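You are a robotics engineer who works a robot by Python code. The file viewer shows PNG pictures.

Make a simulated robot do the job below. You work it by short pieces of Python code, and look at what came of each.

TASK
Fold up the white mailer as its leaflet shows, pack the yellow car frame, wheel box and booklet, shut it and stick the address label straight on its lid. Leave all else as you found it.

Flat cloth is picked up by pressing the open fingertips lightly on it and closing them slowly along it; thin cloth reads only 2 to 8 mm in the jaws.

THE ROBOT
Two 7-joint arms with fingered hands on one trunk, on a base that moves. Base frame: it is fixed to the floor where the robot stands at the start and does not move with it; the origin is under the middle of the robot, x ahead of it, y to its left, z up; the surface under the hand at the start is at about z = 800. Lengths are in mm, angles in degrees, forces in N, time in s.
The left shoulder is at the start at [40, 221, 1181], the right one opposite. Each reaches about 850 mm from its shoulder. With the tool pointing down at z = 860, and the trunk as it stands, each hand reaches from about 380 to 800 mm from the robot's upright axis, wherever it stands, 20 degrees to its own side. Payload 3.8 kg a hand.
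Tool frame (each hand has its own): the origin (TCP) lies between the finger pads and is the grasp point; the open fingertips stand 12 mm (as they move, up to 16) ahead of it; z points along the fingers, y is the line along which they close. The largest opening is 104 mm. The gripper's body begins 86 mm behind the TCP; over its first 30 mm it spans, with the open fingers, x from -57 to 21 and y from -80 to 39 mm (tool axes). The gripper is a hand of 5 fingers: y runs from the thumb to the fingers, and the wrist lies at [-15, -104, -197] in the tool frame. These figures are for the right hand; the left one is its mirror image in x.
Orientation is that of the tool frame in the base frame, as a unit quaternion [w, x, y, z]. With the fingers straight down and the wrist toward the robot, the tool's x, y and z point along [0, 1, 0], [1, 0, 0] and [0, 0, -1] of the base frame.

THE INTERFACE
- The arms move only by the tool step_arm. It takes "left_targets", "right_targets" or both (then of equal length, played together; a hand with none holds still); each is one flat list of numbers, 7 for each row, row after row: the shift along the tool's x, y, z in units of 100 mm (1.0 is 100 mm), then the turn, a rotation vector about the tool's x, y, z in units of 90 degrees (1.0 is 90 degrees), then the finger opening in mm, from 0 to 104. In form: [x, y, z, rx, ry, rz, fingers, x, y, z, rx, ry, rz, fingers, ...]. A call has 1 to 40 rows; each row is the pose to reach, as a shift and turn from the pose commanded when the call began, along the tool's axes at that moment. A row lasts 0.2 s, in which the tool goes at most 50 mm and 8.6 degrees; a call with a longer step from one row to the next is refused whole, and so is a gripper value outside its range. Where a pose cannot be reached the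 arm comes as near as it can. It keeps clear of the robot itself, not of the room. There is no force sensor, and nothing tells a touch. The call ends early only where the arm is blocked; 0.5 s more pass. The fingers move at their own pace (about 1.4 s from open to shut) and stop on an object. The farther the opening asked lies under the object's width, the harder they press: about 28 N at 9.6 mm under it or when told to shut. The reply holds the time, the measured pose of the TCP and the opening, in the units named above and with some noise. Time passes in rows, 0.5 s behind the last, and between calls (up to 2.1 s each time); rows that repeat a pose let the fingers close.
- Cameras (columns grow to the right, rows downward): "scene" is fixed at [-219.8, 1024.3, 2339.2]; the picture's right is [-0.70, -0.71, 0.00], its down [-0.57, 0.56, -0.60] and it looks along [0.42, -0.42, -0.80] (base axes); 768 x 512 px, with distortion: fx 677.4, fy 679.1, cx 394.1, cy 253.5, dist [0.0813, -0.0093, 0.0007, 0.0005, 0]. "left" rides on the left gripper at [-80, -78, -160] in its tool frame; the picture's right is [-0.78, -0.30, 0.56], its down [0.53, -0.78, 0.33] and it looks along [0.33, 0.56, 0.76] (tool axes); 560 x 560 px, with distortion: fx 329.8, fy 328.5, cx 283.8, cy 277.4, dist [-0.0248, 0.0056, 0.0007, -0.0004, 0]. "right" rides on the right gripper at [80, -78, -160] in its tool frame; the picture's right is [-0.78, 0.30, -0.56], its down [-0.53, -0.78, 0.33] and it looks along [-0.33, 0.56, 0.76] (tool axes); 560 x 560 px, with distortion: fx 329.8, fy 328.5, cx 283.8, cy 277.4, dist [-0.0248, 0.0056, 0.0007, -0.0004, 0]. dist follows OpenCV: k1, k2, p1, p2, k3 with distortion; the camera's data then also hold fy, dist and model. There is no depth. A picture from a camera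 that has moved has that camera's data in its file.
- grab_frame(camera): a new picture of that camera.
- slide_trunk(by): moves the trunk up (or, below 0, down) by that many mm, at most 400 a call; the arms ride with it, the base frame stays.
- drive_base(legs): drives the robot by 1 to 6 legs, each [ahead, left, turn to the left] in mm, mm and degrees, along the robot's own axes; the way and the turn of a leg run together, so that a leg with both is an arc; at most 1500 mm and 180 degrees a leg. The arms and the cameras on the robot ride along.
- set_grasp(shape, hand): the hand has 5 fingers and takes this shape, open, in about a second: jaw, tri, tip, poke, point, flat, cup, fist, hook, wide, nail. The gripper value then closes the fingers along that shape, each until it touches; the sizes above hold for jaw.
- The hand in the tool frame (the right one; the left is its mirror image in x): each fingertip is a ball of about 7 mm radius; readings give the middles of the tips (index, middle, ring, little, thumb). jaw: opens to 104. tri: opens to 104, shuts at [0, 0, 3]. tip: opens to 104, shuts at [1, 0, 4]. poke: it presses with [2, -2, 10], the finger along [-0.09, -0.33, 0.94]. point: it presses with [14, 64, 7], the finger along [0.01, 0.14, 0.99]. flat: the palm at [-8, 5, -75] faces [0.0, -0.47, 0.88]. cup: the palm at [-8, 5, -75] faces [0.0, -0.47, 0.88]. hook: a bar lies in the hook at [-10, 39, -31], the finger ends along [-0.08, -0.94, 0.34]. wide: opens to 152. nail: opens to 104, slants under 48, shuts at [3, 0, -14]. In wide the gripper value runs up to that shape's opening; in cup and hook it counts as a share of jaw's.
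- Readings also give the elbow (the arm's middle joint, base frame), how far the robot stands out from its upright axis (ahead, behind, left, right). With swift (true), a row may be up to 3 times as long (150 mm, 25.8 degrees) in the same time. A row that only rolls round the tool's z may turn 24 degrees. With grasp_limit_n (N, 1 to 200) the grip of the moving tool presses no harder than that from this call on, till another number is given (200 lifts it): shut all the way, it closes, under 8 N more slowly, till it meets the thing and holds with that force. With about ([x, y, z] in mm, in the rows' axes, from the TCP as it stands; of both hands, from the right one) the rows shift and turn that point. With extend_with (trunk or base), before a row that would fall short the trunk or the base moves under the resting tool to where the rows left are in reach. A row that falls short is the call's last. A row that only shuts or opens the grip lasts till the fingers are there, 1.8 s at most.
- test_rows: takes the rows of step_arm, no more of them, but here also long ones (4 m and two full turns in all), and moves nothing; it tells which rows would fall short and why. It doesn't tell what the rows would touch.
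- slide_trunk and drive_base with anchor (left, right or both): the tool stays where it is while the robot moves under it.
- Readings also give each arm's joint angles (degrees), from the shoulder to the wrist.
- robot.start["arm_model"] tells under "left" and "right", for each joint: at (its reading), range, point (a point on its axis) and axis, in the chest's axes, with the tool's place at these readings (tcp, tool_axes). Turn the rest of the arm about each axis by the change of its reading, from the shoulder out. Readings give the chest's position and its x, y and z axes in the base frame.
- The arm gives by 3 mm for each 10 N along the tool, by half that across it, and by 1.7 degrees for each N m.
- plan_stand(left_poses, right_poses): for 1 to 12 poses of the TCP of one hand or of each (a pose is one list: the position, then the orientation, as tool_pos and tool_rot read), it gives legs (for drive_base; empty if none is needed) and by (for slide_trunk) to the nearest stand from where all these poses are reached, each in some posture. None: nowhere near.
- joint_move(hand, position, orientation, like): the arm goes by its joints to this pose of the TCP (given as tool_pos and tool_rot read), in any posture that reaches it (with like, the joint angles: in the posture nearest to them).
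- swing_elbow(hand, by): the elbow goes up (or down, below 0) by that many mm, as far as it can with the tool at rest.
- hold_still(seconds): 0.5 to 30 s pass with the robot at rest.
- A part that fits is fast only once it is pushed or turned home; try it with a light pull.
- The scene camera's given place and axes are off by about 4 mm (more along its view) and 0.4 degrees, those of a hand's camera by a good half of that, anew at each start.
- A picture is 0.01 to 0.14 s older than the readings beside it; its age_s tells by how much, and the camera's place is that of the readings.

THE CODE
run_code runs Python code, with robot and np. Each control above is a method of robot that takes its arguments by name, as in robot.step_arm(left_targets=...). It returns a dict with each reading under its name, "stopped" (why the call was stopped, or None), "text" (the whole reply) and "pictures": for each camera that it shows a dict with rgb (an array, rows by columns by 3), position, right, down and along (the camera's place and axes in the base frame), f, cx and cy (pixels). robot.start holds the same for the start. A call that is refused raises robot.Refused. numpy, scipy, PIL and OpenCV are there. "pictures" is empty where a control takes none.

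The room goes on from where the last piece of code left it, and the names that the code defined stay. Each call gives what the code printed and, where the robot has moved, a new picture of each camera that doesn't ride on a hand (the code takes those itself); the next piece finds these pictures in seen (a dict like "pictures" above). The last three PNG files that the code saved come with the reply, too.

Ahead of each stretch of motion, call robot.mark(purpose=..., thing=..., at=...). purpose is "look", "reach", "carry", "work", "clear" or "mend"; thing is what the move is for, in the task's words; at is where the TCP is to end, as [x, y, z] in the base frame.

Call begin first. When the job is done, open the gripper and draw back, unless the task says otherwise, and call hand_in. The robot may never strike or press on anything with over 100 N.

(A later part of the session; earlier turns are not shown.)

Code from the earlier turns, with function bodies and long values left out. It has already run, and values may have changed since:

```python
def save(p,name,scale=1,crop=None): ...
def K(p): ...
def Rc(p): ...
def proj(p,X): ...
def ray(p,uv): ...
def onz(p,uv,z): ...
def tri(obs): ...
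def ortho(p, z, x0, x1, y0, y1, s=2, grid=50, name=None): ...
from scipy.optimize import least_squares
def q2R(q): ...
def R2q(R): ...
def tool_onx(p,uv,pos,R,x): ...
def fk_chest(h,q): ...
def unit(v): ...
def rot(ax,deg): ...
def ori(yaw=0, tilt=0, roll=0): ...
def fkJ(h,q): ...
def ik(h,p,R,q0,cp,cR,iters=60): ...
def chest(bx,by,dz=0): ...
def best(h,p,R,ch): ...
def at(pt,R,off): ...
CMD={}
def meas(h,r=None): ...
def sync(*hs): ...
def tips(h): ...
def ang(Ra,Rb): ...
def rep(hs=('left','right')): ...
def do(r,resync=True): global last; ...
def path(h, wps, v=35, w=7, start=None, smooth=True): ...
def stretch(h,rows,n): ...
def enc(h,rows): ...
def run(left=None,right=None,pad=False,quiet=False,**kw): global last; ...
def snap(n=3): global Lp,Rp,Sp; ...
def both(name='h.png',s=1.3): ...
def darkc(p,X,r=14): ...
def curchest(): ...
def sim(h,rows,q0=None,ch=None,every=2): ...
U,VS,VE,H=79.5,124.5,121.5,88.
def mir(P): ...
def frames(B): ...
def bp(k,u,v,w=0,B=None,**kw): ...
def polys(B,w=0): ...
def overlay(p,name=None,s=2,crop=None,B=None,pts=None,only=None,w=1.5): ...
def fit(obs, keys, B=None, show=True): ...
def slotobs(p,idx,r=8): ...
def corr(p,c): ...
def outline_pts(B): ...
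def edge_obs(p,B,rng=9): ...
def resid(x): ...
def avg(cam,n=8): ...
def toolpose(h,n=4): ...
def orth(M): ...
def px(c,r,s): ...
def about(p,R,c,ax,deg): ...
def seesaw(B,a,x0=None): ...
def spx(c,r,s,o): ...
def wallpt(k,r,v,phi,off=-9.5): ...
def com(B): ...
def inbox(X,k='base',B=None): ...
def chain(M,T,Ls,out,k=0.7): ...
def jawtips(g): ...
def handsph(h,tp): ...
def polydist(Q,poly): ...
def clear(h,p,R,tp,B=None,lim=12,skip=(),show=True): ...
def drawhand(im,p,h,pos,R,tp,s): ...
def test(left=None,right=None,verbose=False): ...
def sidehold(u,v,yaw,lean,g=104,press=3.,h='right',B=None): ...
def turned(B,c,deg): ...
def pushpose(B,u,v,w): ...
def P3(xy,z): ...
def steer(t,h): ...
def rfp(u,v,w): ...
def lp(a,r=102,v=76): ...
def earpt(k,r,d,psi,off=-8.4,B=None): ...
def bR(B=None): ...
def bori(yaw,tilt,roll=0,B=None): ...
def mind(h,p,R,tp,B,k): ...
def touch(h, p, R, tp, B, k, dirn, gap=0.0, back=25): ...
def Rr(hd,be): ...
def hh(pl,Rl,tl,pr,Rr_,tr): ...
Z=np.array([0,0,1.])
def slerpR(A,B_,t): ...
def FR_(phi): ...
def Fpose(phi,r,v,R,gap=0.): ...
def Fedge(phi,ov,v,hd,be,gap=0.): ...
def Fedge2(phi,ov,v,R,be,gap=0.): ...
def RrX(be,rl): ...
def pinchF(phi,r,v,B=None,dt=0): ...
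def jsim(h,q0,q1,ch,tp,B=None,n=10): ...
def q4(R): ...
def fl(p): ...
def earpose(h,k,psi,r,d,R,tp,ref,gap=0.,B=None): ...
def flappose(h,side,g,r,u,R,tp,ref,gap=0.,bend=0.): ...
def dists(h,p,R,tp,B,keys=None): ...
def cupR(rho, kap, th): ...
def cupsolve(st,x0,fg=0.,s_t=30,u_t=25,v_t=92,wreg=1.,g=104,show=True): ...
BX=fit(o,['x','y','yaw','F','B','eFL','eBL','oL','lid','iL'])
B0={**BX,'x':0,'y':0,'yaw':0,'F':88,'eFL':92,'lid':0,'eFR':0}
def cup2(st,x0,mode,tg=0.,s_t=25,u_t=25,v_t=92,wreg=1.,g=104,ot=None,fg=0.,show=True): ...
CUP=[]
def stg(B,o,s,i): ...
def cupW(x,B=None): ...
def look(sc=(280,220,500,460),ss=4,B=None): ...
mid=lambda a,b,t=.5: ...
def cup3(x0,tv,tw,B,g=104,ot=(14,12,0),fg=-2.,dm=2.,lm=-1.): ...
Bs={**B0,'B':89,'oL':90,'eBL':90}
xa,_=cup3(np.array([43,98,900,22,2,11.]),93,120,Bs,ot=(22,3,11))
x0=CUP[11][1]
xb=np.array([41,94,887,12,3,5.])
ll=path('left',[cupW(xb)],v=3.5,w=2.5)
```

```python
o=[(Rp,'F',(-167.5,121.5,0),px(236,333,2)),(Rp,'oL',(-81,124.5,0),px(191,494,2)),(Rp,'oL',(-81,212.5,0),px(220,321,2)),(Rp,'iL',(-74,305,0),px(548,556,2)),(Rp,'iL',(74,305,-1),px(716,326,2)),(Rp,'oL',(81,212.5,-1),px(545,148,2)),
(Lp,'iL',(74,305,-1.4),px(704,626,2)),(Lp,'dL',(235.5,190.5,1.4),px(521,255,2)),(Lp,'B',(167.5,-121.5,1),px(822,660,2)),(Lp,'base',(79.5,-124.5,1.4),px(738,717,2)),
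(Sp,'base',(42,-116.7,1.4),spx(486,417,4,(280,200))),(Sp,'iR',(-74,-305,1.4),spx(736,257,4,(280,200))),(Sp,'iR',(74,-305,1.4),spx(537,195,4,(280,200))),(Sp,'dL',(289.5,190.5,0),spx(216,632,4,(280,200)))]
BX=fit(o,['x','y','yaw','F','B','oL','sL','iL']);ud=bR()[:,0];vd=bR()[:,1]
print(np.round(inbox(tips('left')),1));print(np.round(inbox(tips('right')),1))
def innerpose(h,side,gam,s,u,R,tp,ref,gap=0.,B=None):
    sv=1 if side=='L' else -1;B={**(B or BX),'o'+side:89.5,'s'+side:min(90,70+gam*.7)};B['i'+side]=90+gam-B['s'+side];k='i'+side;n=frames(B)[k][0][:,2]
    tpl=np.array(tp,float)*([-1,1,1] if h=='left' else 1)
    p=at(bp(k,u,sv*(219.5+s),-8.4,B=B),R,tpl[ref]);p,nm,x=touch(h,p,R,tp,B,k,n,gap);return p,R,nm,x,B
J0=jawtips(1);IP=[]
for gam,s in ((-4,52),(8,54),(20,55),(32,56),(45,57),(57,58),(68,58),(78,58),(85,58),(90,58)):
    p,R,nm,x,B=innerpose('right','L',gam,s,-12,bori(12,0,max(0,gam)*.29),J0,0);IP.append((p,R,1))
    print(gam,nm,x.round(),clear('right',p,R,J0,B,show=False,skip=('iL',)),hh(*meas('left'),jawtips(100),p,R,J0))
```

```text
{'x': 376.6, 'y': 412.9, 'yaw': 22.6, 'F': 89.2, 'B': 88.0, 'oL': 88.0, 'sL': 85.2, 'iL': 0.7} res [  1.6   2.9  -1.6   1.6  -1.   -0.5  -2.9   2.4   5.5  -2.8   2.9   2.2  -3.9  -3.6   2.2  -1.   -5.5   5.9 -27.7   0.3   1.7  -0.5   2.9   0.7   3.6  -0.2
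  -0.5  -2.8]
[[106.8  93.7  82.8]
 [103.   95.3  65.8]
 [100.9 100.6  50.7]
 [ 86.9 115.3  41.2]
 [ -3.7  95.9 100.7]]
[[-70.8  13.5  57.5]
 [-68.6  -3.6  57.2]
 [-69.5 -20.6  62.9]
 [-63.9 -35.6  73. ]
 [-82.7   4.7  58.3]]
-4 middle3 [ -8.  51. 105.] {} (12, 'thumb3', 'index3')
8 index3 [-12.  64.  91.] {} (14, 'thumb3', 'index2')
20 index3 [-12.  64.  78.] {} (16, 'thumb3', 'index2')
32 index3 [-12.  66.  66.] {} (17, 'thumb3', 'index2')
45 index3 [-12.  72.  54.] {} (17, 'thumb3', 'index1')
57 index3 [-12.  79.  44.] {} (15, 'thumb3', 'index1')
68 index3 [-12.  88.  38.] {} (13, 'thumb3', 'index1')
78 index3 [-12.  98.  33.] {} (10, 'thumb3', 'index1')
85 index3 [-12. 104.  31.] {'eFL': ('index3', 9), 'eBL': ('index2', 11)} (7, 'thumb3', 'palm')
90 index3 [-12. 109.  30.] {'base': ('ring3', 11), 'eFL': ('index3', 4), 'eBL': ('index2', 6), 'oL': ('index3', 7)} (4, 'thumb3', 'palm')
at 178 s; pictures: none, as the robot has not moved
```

```python
o2=[a for i,a in enumerate(o) if i!=9]
BX=fit(o2,['x','y','yaw','F','B','oL','sL']);ud=bR()[:,0];vd=bR()[:,1]
overlay(Rp,'r.png',2,None,BX)
print(np.round(inbox(tips('left')),1));print(np.round(inbox(tips('right')),1))
IP=[]
for gam,s in ((-4,54),(8,55),(20,56),(32,57),(45,58),(57,59),(68,60),(78,60),(85,60),(90,60)):
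    p,R,nm,x,B=innerpose('right','L',gam,s,-14,bori(13,0,max(0,gam)*.29),J0,0);IP.append((p,R,1))
    print(gam,nm,x.round(),clear('right',p,R,J0,B,show=False,skip=('iL',)),hh(*meas('left'),jawtips(100),p,R,J0))
pr,Rr0=CMD['right'];pm=meas('right')[0]
rr=[(pm-Z*1,Rr0,0),(pm-Z*1,Rr0,26)]
r2=path('right',[(pm+Z*22,Rr0,26),(pm+Z*48+ud*6,Rr0,26),(IP[0][0]+Z*12-ud*20-vd*18,IP[0][1],1),(IP[0][0]+Z*5,IP[0][1],1)],v=24,start=(pm,Rr0))
for a in r2: print(inbox(a[0]).round(),a[2],clear('right',a[0],a[1],jawtips(26),show=False))
test(right=rr+r2+IP);sim('right',r2+IP,every=4)
```

```text
{'x': 377.1, 'y': 414.5, 'yaw': 23.2, 'F': 89.3, 'B': 88.6, 'oL': 88.7, 'sL': 84.8} res [ 1.   1.9 -2.3  1.1 -0.2  0.4 -1.9  2.4  4.7 -3.6  2.1  1.3 -5.2 -4.5 -1.2 -0.2 -6.5  4.5  0.7 -0.3  1.5  0.4  2.1 -0.1  0.2 -1.6]
[[106.5  91.5  82.8]
 [102.7  93.1  65.8]
 [100.7  98.4  50.7]
 [ 86.8 113.3  41.2]
 [ -3.9  94.7 100.7]]
[[-71.7  12.9  57.5]
 [-69.7  -4.2  57.2]
 [-70.7 -21.2  62.9]
 [-65.4 -36.3  73. ]
 [-83.8   4.1  58.3]]
-4 middle3 [-10.  49. 105.] {} (13, 'thumb3', 'index3')
8 index3 [-14.  63.  91.] {} (14, 'thumb3', 'index2')
20 index3 [-14.  63.  78.] {} (15, 'thumb3', 'index2')
32 index3 [-14.  65.  65.] {} (16, 'thumb3', 'index2')
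45 index3 [-14.  71.  53.] {} (16, 'thumb3', 'index1')
57 index3 [-14.  79.  43.] {} (14, 'thumb3', 'index1')
68 index3 [-14.  88.  36.] {} (11, 'thumb3', 'index1')
78 index3 [-14.  97.  31.] {} (8, 'thumb3', 'index1')
85 index3 [-14. 104.  29.] {'base': ('ring3', 10), 'eFL': ('index3', 9), 'eBL': ('index2', 11)} (5, 'thumb3', 'palm')
90 index3 [-14. 109.  28.] {'base': ('ring3', 9), 'eFL': ('index3', 4), 'eBL': ('index2', 7), 'oL': ('index3', 7), 'table': ('ring3', 11)} (2, 'thumb3', 'palm')
[-76.   5.  82.] 26 {'F': ('thumb3', 6), 'iL': ('index2', 6)}
[-71.   5. 102.] 26 {'F': ('thumb3', 9), 'iL': ('index3', 10)}
[-62.  15. 113.] 1 {'iL': ('index3', 6)}
[-49.  30. 118.] 1 {'iL': ('index3', 8)}
[-35.  45. 119.] 1 {'iL': ('middle3', 9)}
[-20.  58. 114.] 1 {'iL': ('middle3', 6)}
right 18 rows: every row is in reach
   0 p [305. 390. 884.] e0 m43 [ 51.  33. -51. 101.  47. -67.  15.] elb [   9.   73. 1011.] wr [ 231.  307. 1078.]
   4 p [327. 442. 920.] e0 m47 [ 68.  27. -65.  93.  51. -68.  24.] elb [  60.  106. 1063.] wr [ 252.  368. 1118.]
   8 p [337. 457. 883.] e0 m49 [ 70.  26. -71.  85.  58. -58.  23.] elb [  65.  112. 1066.] wr [ 273.  367. 1078.]
   12 p [328. 479. 839.] e0 m46 [ 65.  23. -71.  77.  71. -48.  16.] elb [  57.  122. 1043.] wr [ 291.  352. 1020.]
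   15 p [319. 499. 831.] e0 m44 [ 63.  21. -70.  73.  77. -46.  12.] elb [  55.  132. 1035.] wr [ 294.  356. 1001.]
at 180 s; pictures: scene, r.png
```

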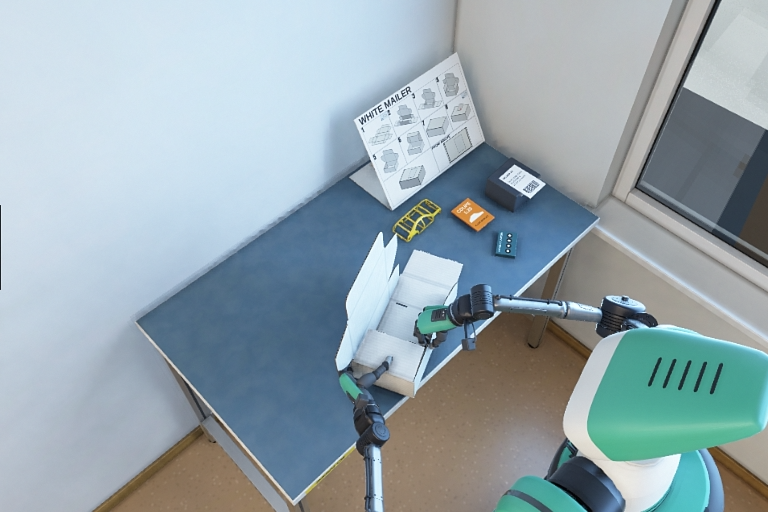

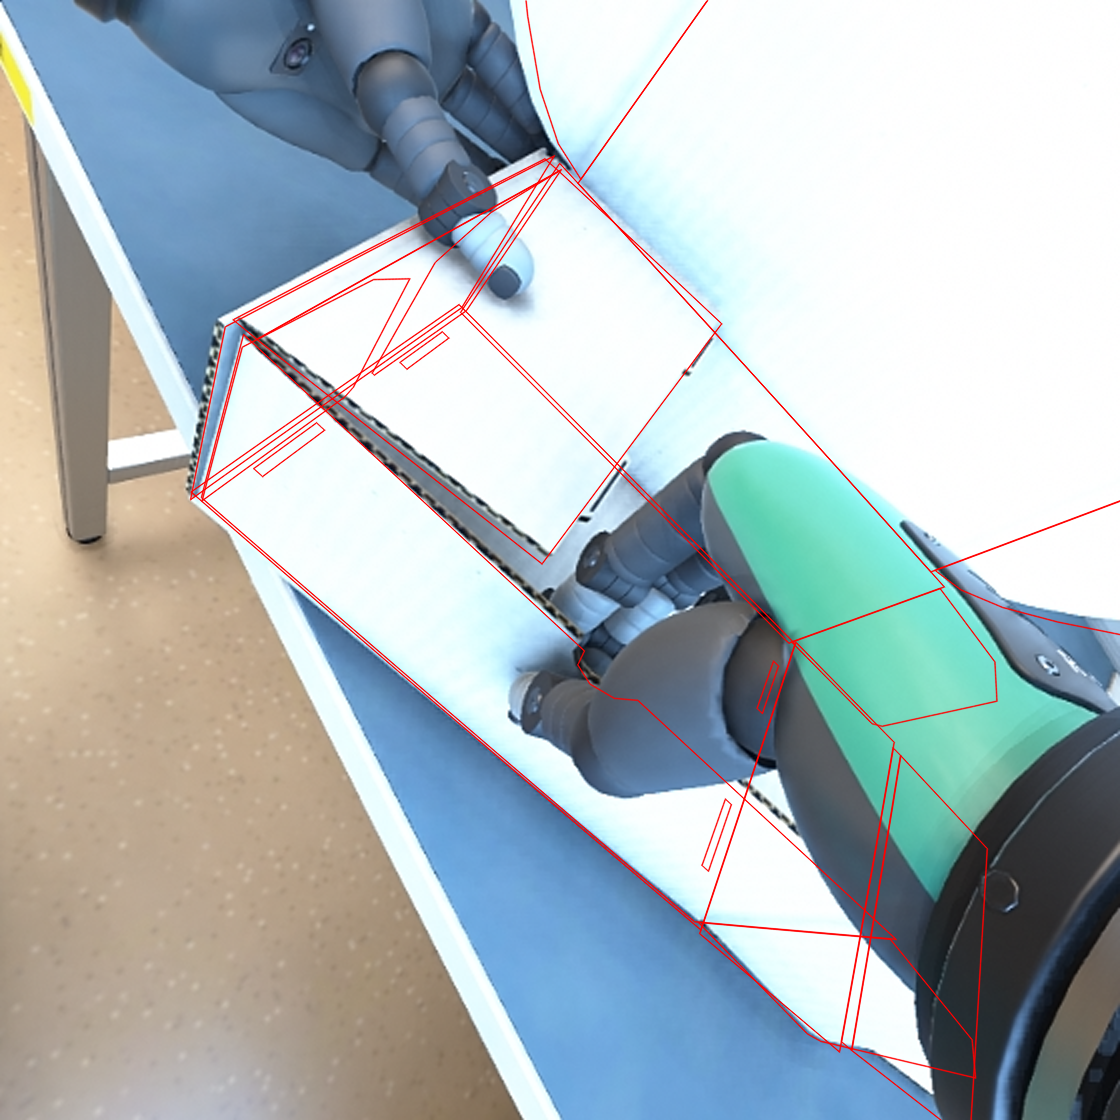

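```python
pl,Rl=CMD['left']
robot.mark(purpose='reach',thing='left inner wall of the white mailer',at=fl(IP[0][0]))
run([(pl+ud*3-Z*2,Rl,104)]*2,rr,quiet=True)
run(right=r2)
print(np.round(inbox(tips('left')),1));print(np.round(inbox(tips('right')),1))
look((280,200,500,440))
```

```text
t 183.4 stopped None base [-228.5, 434.5, 0.4] chest [-227.7, 433.2, 1184.0]
  left [383.  522.8 886. ] dev [1.6 1.5 1. ] 0.4deg open 90.7 q [ 48.  47. -71.  88. 114.  10.  44.] elb [ -34.  846. 1026.]
  right [333.  459.1 916.8] dev [-2.6 -0.9  1.6] 0.3deg open 0.0 q [ 59.  18. -53.  90.  41. -74.  17.] elb [  53.  147. 1020.]
[[106.9  92.6  77.8]
 [103.   94.2  60.8]
 [100.9  99.5  45.7]
 [ 83.6 115.6  36.8]
 [ -7.3  96.3  98. ]]
[[-18.5  65.8 111.3]
 [-17.9  48.5 111.2]
 [-12.5  32.6 116. ]
 [ -7.1  17.8 128. ]
 [-28.6  56.7 111.1]]
at 184 s; pictures: scene, s.png, l.png, r.png
```

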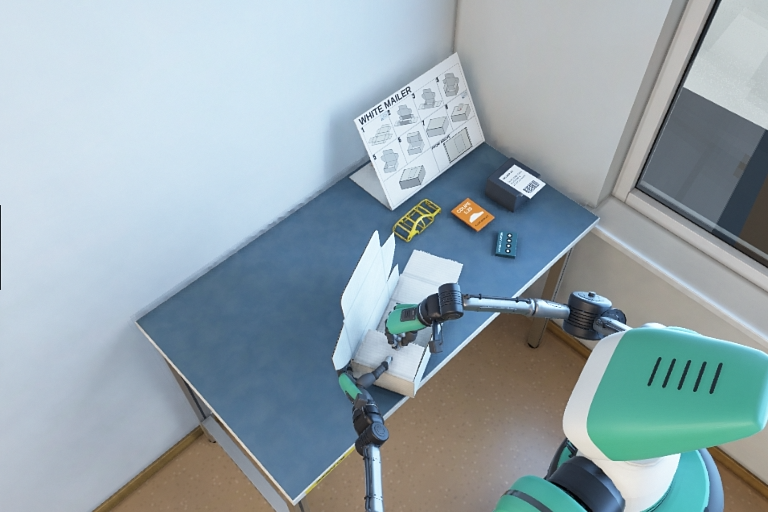

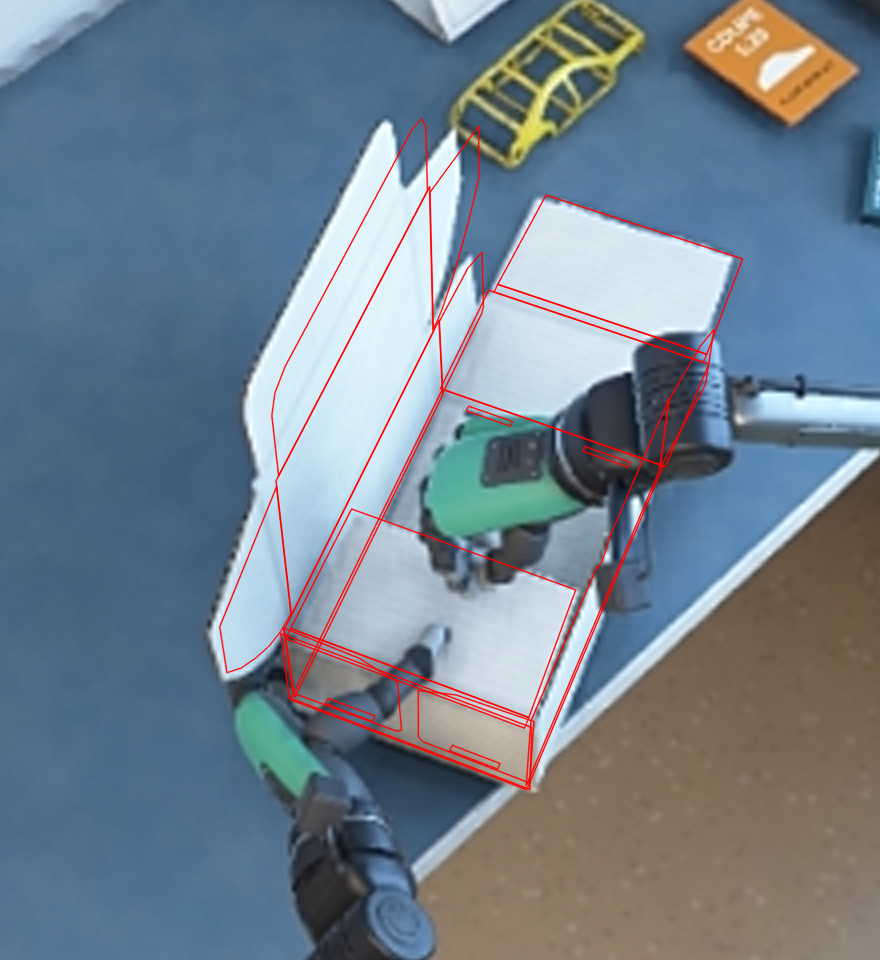

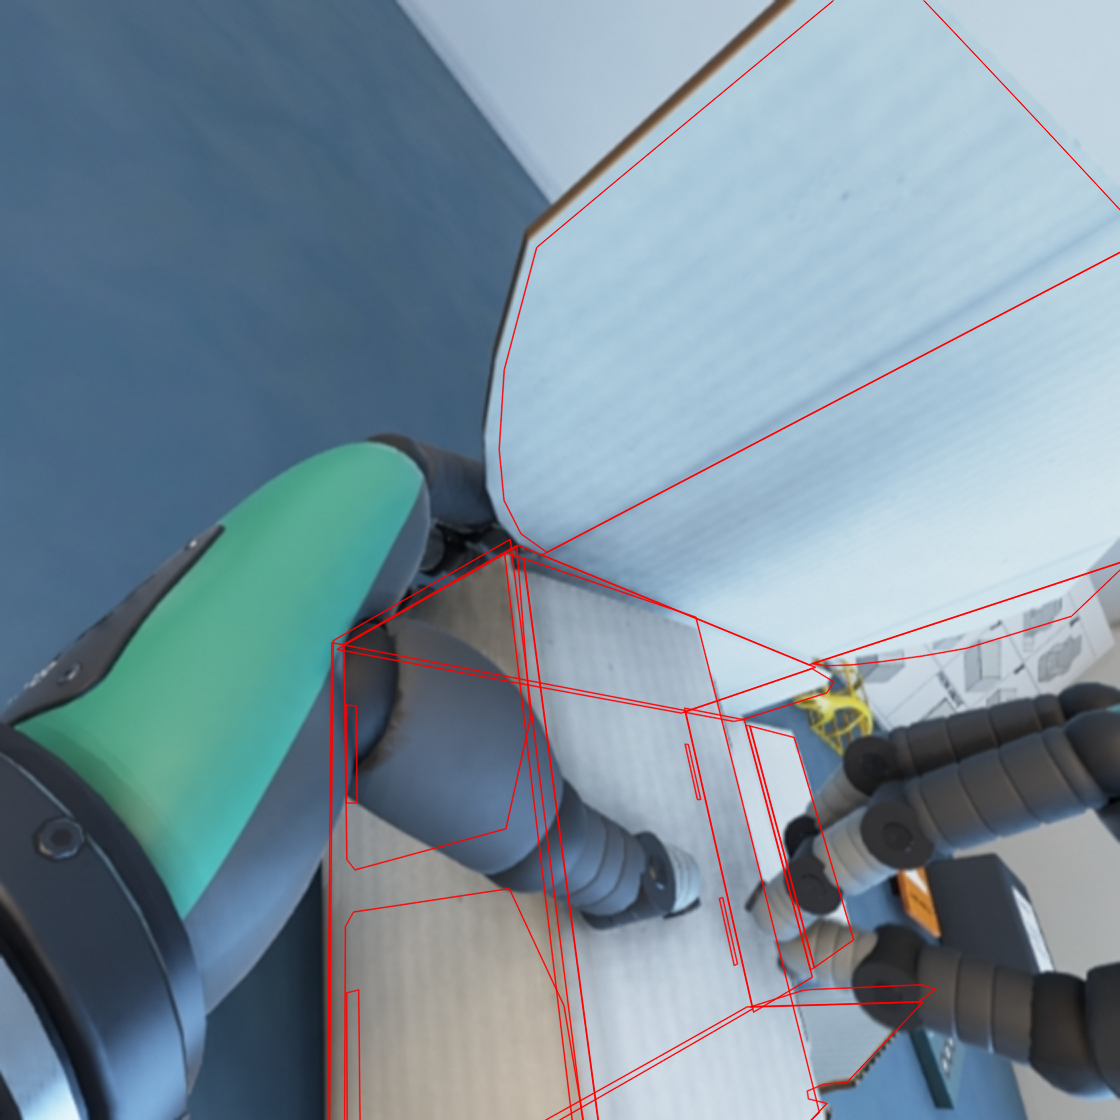

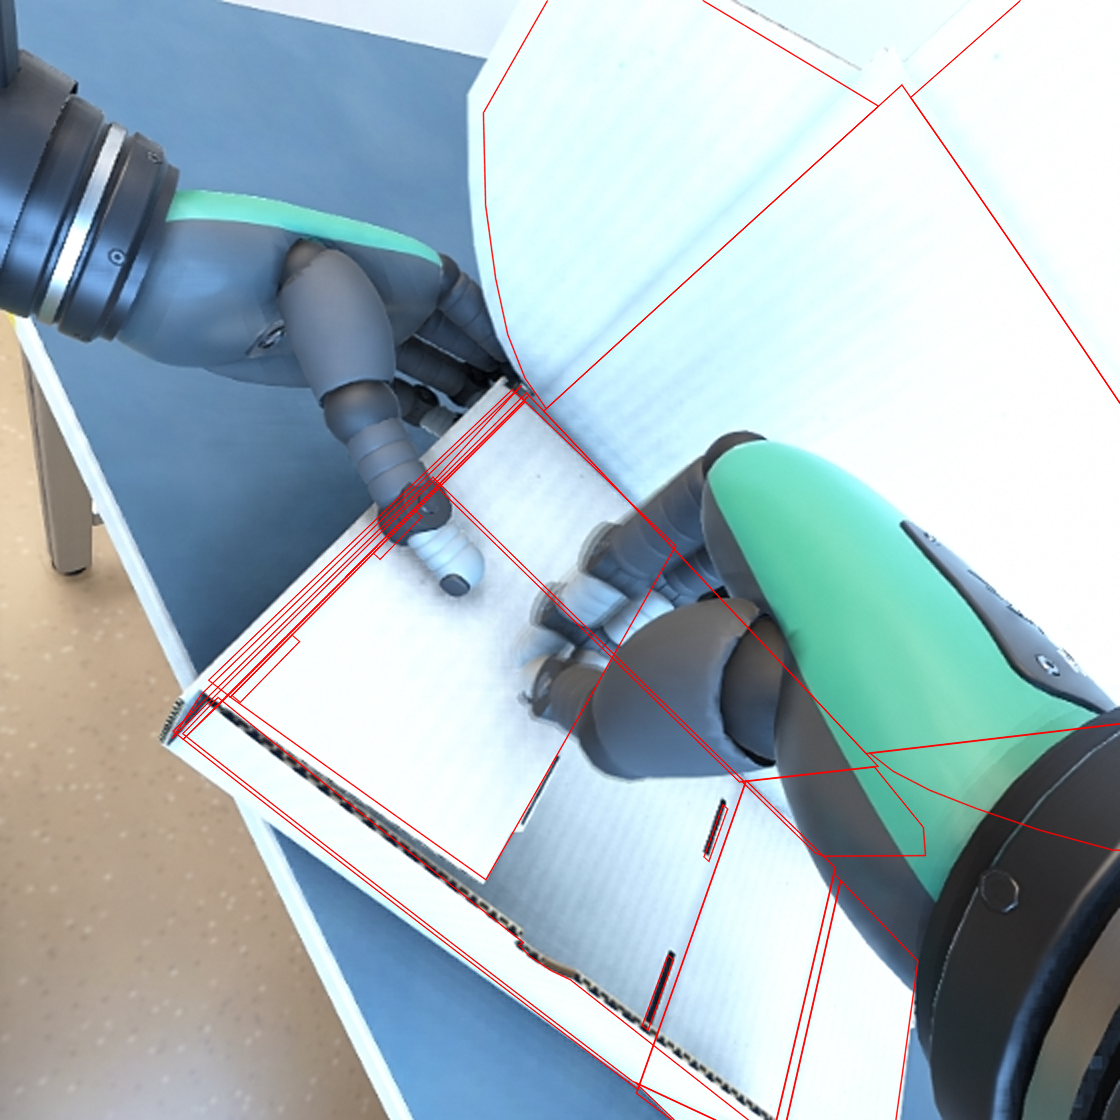

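```python
BX['yaw']=23.8;BX['x']=376.3;BX['y']=416.5;BX['B']=86;ud=bR()[:,0];vd=bR()[:,1]
IP=[]
for gam,s in ((0,54),(10,55),(21,56),(32,57),(45,58),(57,59),(68,60),(78,60),(85,60),(90,60)):
    p,R,nm,x,B=innerpose('right','L',gam,s,-14,bori(13,0,max(0,gam)*.29),J0,0);IP.append((p,R,1))
pl,Rl=CMD['left'];th=np.array([0,-59,2.6])
print(inbox(pl+Rl@th))
LB=[(at(bp('base',u,v,w),Rl,th),Rl,104) for u,v,w in ((-8,100,101),(-8,118,102),(-8,133,100),(-8,138,88),(-8,136,76),(-8,133.5,73))]
for a in LB: print(clear('left',a[0],a[1],jawtips(104),{**BX,'sL':90,'iL':32,'oL':89},show=False,lim=8))
ll=[(pl,Rl,104)]*4+LB;rr=[(IP[0][0]+Z*4,IP[0][1],1)]+IP[:4]
if test(ll,rr):
    robot.mark(purpose='work',thing='left inner wall of the white mailer',at=fl(IP[-1][0]))
    run([(pl,Rl,104)]+ll,rr,pad=True)
    BX.update(sL=90,iL=32)
    print(np.round(inbox(tips('left')),1));print(np.round(inbox(tips('right')),1))
    look((280,200,500,440))
```

```text
[-10.9  92.9  95.7]
{'B': ('little3', 7), 'eBL': ('little3', 7), 'dL': ('index1', 5), 'oL': ('thumb2', 7), 'sL': ('thumb2', 6), 'iL': ('thumb2', 6)}
{'oL': ('thumb3', 6), 'sL': ('thumb3', 5), 'iL': ('thumb3', 5)}
{'oL': ('thumb3', 5), 'sL': ('thumb3', 5)}
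{'oL': ('thumb3', 3), 'sL': ('thumb3', 3)}
{'eFL': ('thumb3', 6), 'oL': ('thumb3', 1), 'sL': ('thumb3', 6), 'table': ('little2', 6)}
{'eFL': ('thumb3', 3), 'oL': ('thumb3', -2), 'sL': ('thumb3', 7), 'table': ('little2', 3)}
left 10 rows: every row is in reach
right 5 rows: every row is in reach
t 188.9 stopped None base [-228.5, 434.5, 0.4] chest [-227.4, 433.1, 1183.5]
  left [368.4 559.4 864.2] dev [ 0.8 -0.2  1.9] 0.4deg open 94.0 q [ 43.  50. -67.  88.  81.  10.  75.] elb [ -58.  862. 1018.]
  right [333.9 460.3 873.6] dev [-1.  -0.3  3.6] 0.2deg open 0.0 q [ 54.  18. -50.  84.  49. -66.  12.] elb [  34.  145. 1004.]
[[109.3 128.5  56.1]
 [105.4 130.2  39.1]
 [103.4 135.6  24. ]
 [ 97.4 155.3  11.1]
 [ -8.6 134.6  75.9]]
[[-24.7  64.8  72.7]
 [-22.4  45.3  70.1]
 [-11.5  31.7  67.7]
 [ -4.7  15.3  77.5]
 [ -6.7  59.2  76.5]]
at 189 s; pictures: scene, s.png, l.png, r.png
```

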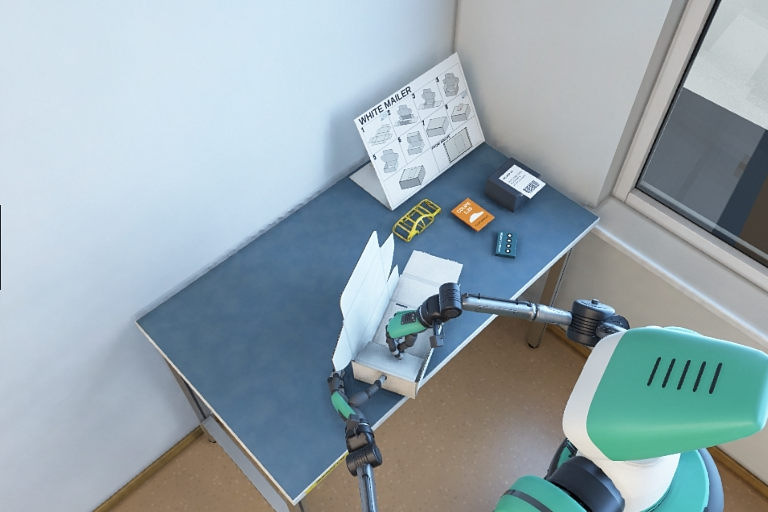

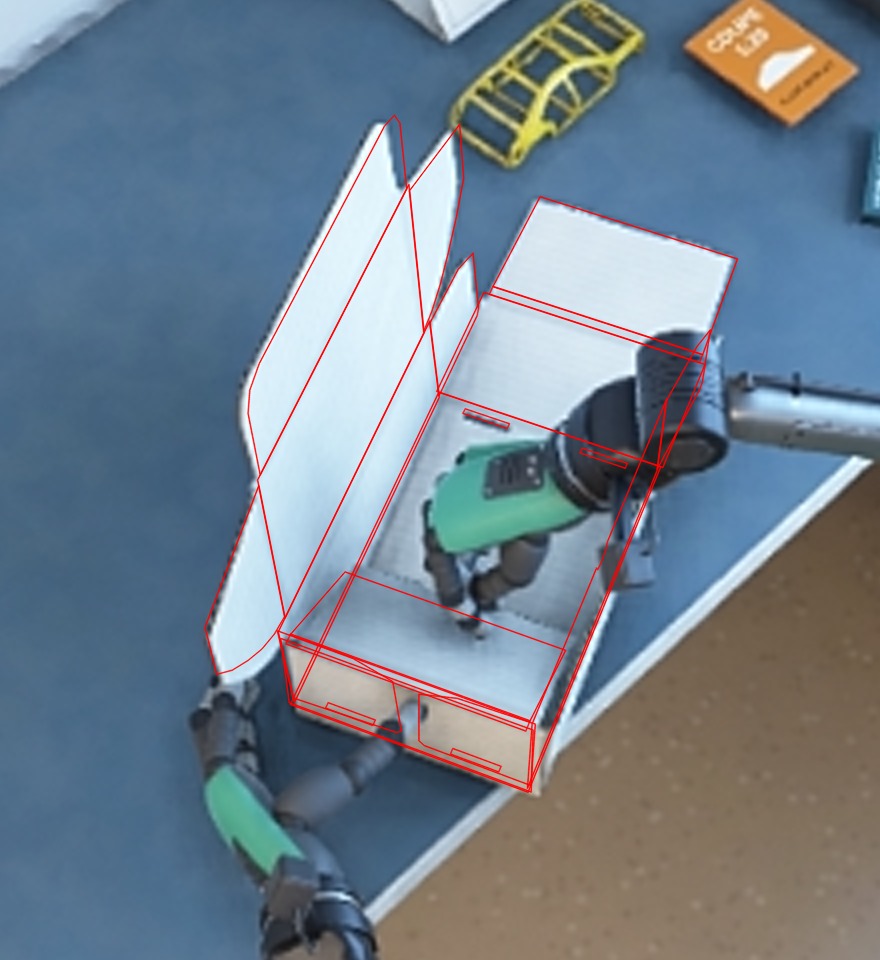

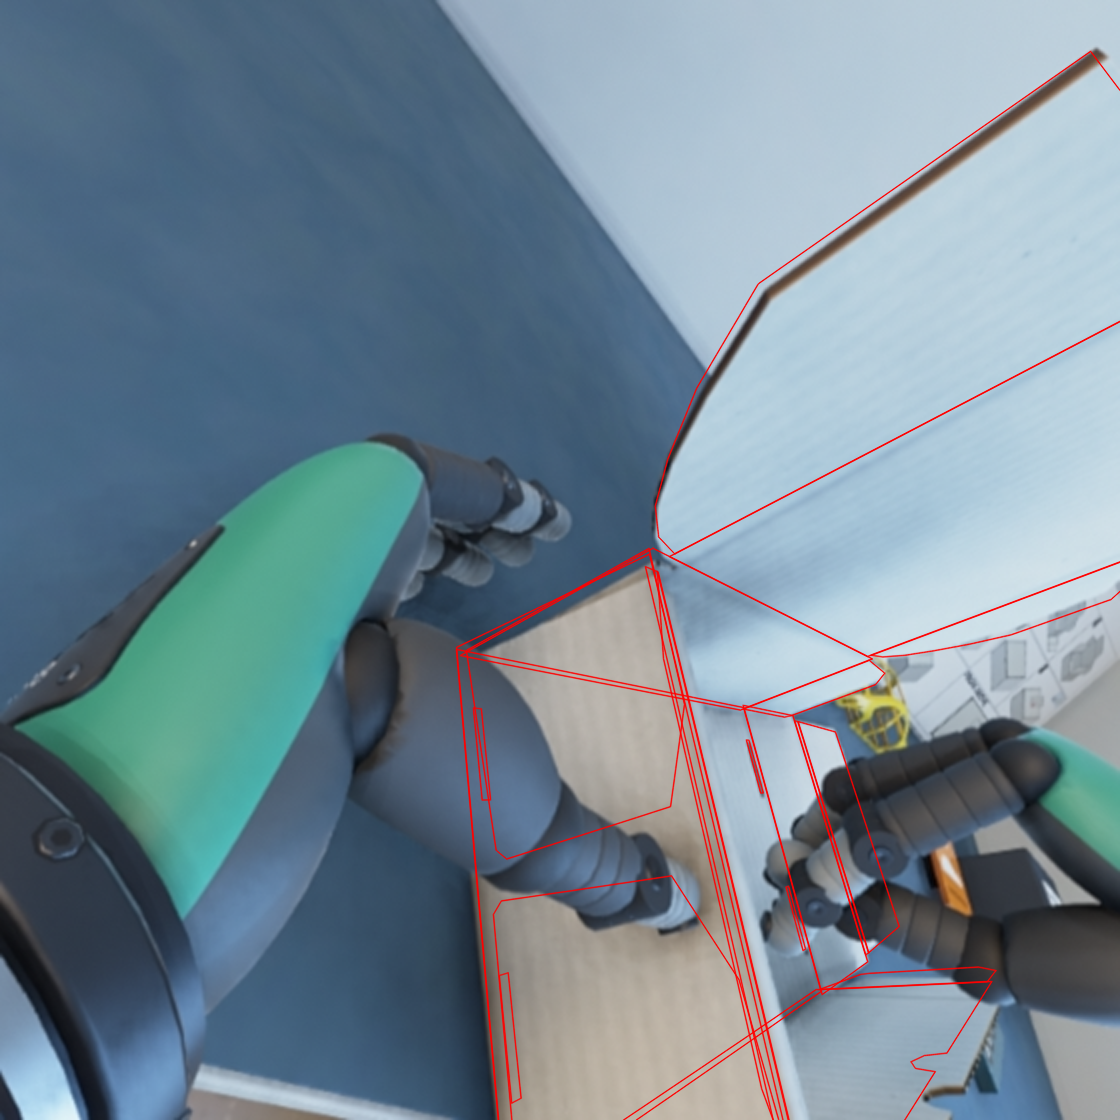

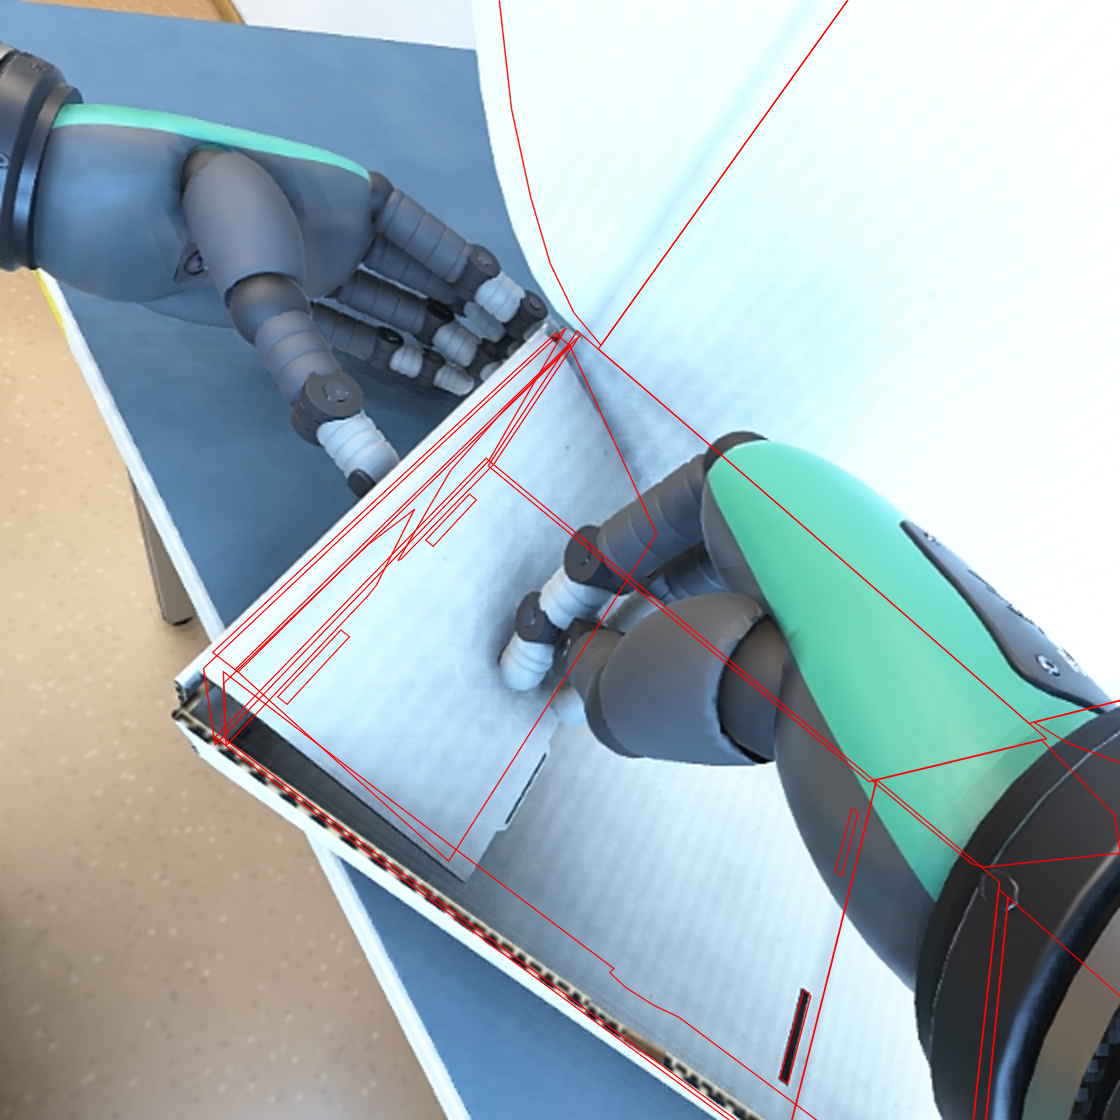

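```python
rr=[(p+vd*d,R,1) for (p,R,g),d in zip(IP[4:],(1,1.5,2,2.5,3,4))]+[(IP[-1][0]+vd*7,IP[-1][1],1),(IP[-1][0]+vd*9,IP[-1][1],1)]
if test(right=rr):
    run(right=rr)
    BX.update(sL=90,iL=90,F=84)
    print(np.round(inbox(tips('left')),1));print(np.round(inbox(tips('right')),1))
    look((280,200,500,440))
```

```text
right 8 rows: every row is in reach
t 193.5 stopped None base [-228.5, 434.5, 0.4] chest [-227.5, 433.1, 1183.5]
  left [362.9 564.4 865. ] dev [-4.7  4.8  2.7] 1.0deg open 92.8 q [ 45.  52. -70.  88.  77.  11.  81.] elb [ -56.  869. 1026.]
  right [316.  501.5 832.5] dev [ 2.2 -7.1  1.8] 0.3deg open 0.0 q [ 48.  13. -46.  74.  60. -60.   6.] elb [ 25. 168. 983.]
[[106.2 134.4  56.9]
 [102.4 136.1  39.9]
 [100.4 141.6  24.8]
 [ 94.7 161.4  11.9]
 [ -9.6 141.8  74.8]]
[[-30.4 102.7  35.9]
 [-21.9  91.7  26.3]
 [-11.9  79.   19. ]
 [ -4.9  60.5  23.3]
 [ -6.  102.9  36.7]]
at 194 s; pictures: scene, s.png, l.png, r.png
```

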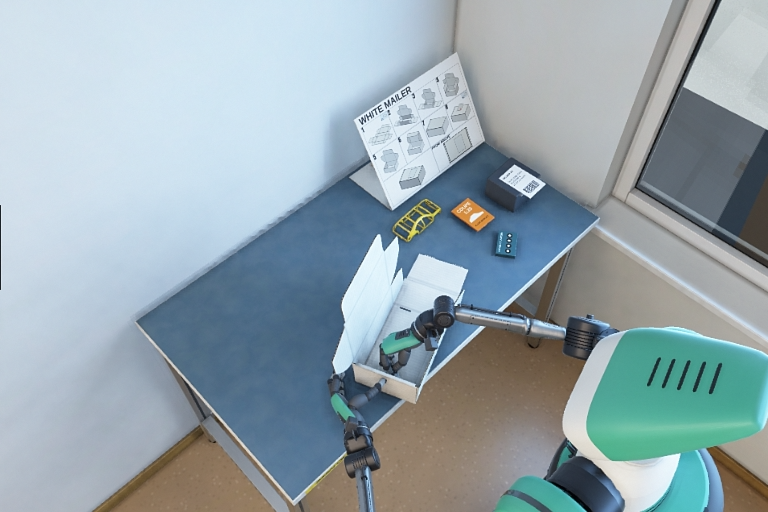

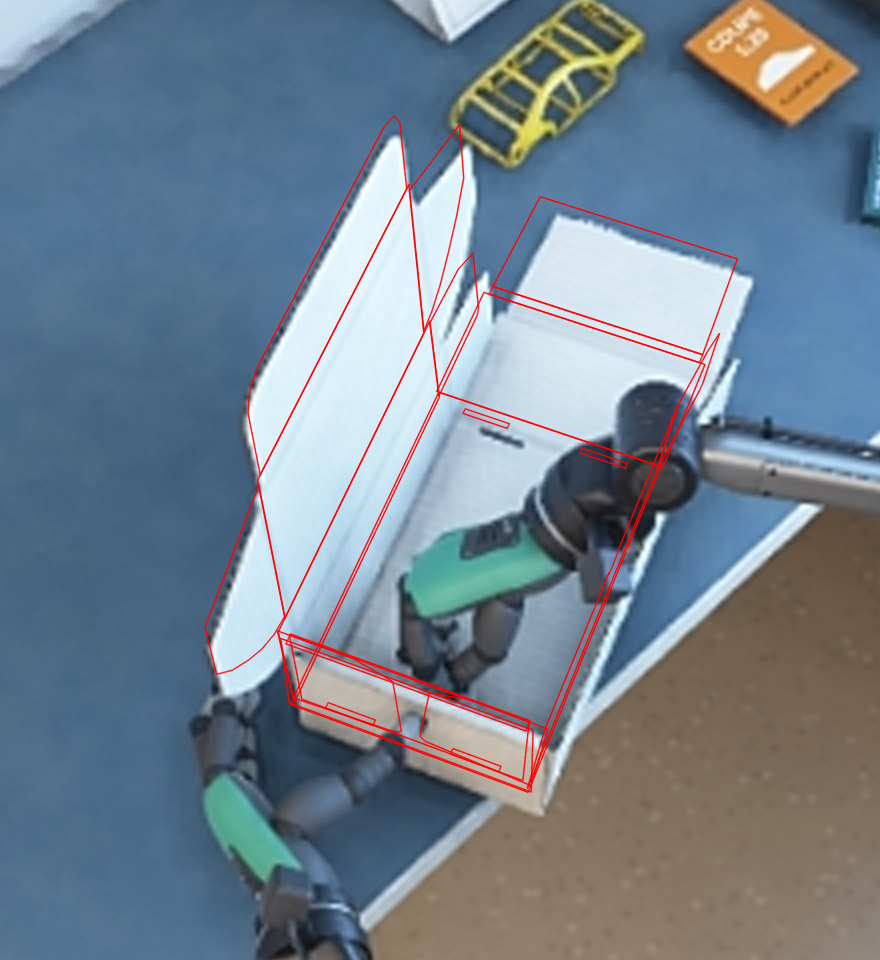

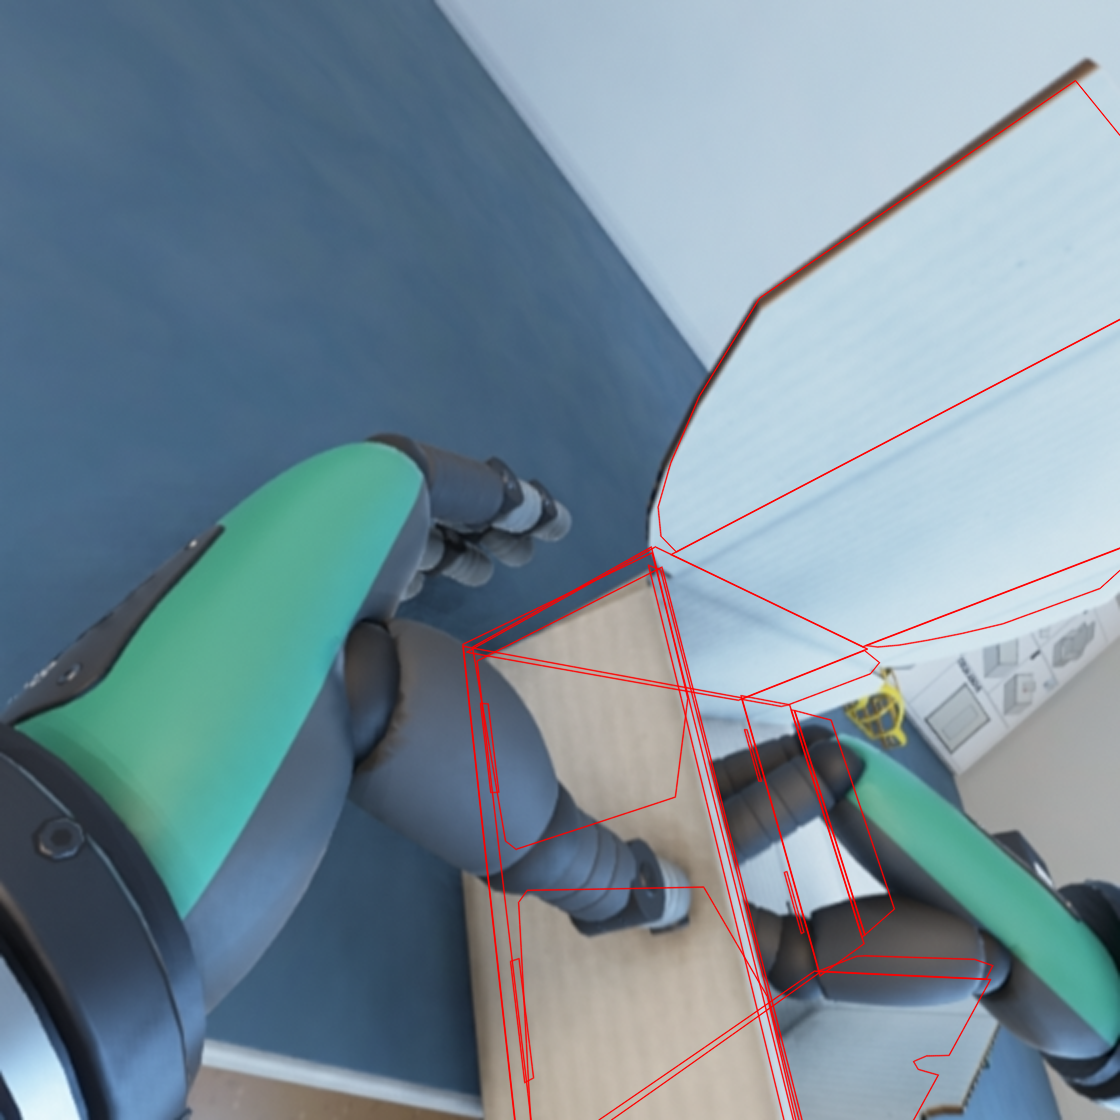

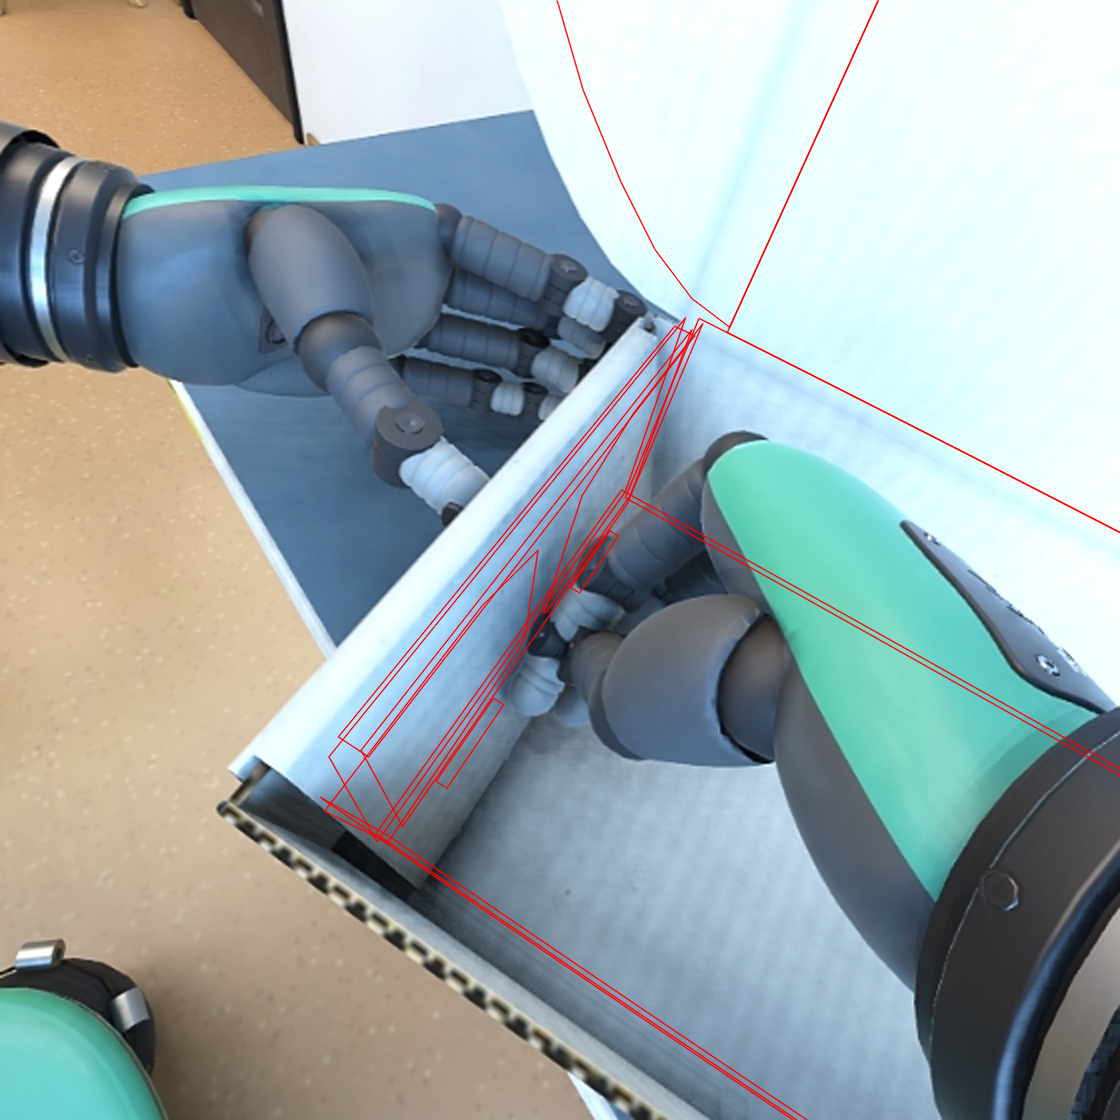

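```python
o=[(Rp,'F',(-167.5,121.5,0),px(222,807,2)),(Rp,'oL',(-81,212.5,-1),px(232,768,2)),(Rp,'iL',(-74,305,-1.3),px(416,886,2)),(Rp,'iL',(-77,219.5,-1),px(254,756,2)),(Rp,'oL',(81,212.5,-1),px(640,318,2)),
(Lp,'oL',(81,212.5,-1.4),px(647,570,2)),(Lp,'dL',(235.5,190.5,1.4),px(759,303,2)),(Lp,'dL',(289.5,190.5,1.4),px(1095,64,2)),(Lp,'F',(-167.5,-121.5,1),px(995,1024,2)),
(Sp,'base',(42,-116.7,1.4),spx(502,437,4,(280,200))),(Sp,'iR',(-74,-305,1.4),spx(753,279,4,(280,200))),(Sp,'iR',(74,-305,1.4),spx(557,214,4,(280,200))),(Sp,'oL',(-81,124.5,-1),spx(541,815,4,(280,200))),(Sp,'oL',(81,124.5,-1),spx(300,724,4,(280,200)))]
B1=fit(o,['x','y','yaw','F','B','oL','sL','iL','lid'])
print(np.round(inbox(tips('left'),B=B1),1));print(np.round(inbox(tips('right'),B=B1),1));print(inbox(bp('iL',0,305,0,B=B1),B=B1),inbox(bp('iL',0,219.5,0,B=B1),B=B1))
overlay(Rp,'r.png',4,(80,280,360,520),B1);save(Rp,'r2.png',5,(90,300,310,480))
```

```text
{'x': 359.8, 'y': 420.6, 'yaw': 22.6, 'F': 85.4, 'B': 86.5, 'oL': 89.9, 'sL': 381.8, 'iL': -220.7, 'lid': -1.0} res [ 0.6  1.  -1.5 -0.2  0.2 -0.3  1.3 -1.7  2.1  1.6 -2.3  3.3 -2.7  1.4  0.7 -1.   2.5 -1.6  0.2 -0.   1.5  0.3  1.2 -0.  -0.6  0.9 -0.7 -0.2]
[[116.9 126.6  56.9]
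 [113.  128.2  39.9]
 [111.  133.7  24.8]
 [104.9 153.4  11.9]
 [  0.9 131.4  74.8]]
[[-18.9  91.9  35.9]
 [-10.2  81.2  26.3]
 [  0.   68.6  19. ]
 [  7.5  50.3  23.3]
 [  5.4  92.7  36.7]]
[ 0.  94.2 13.7] [ -0.  122.1  94.5]
at 194 s; pictures: r.png, r2.png
```

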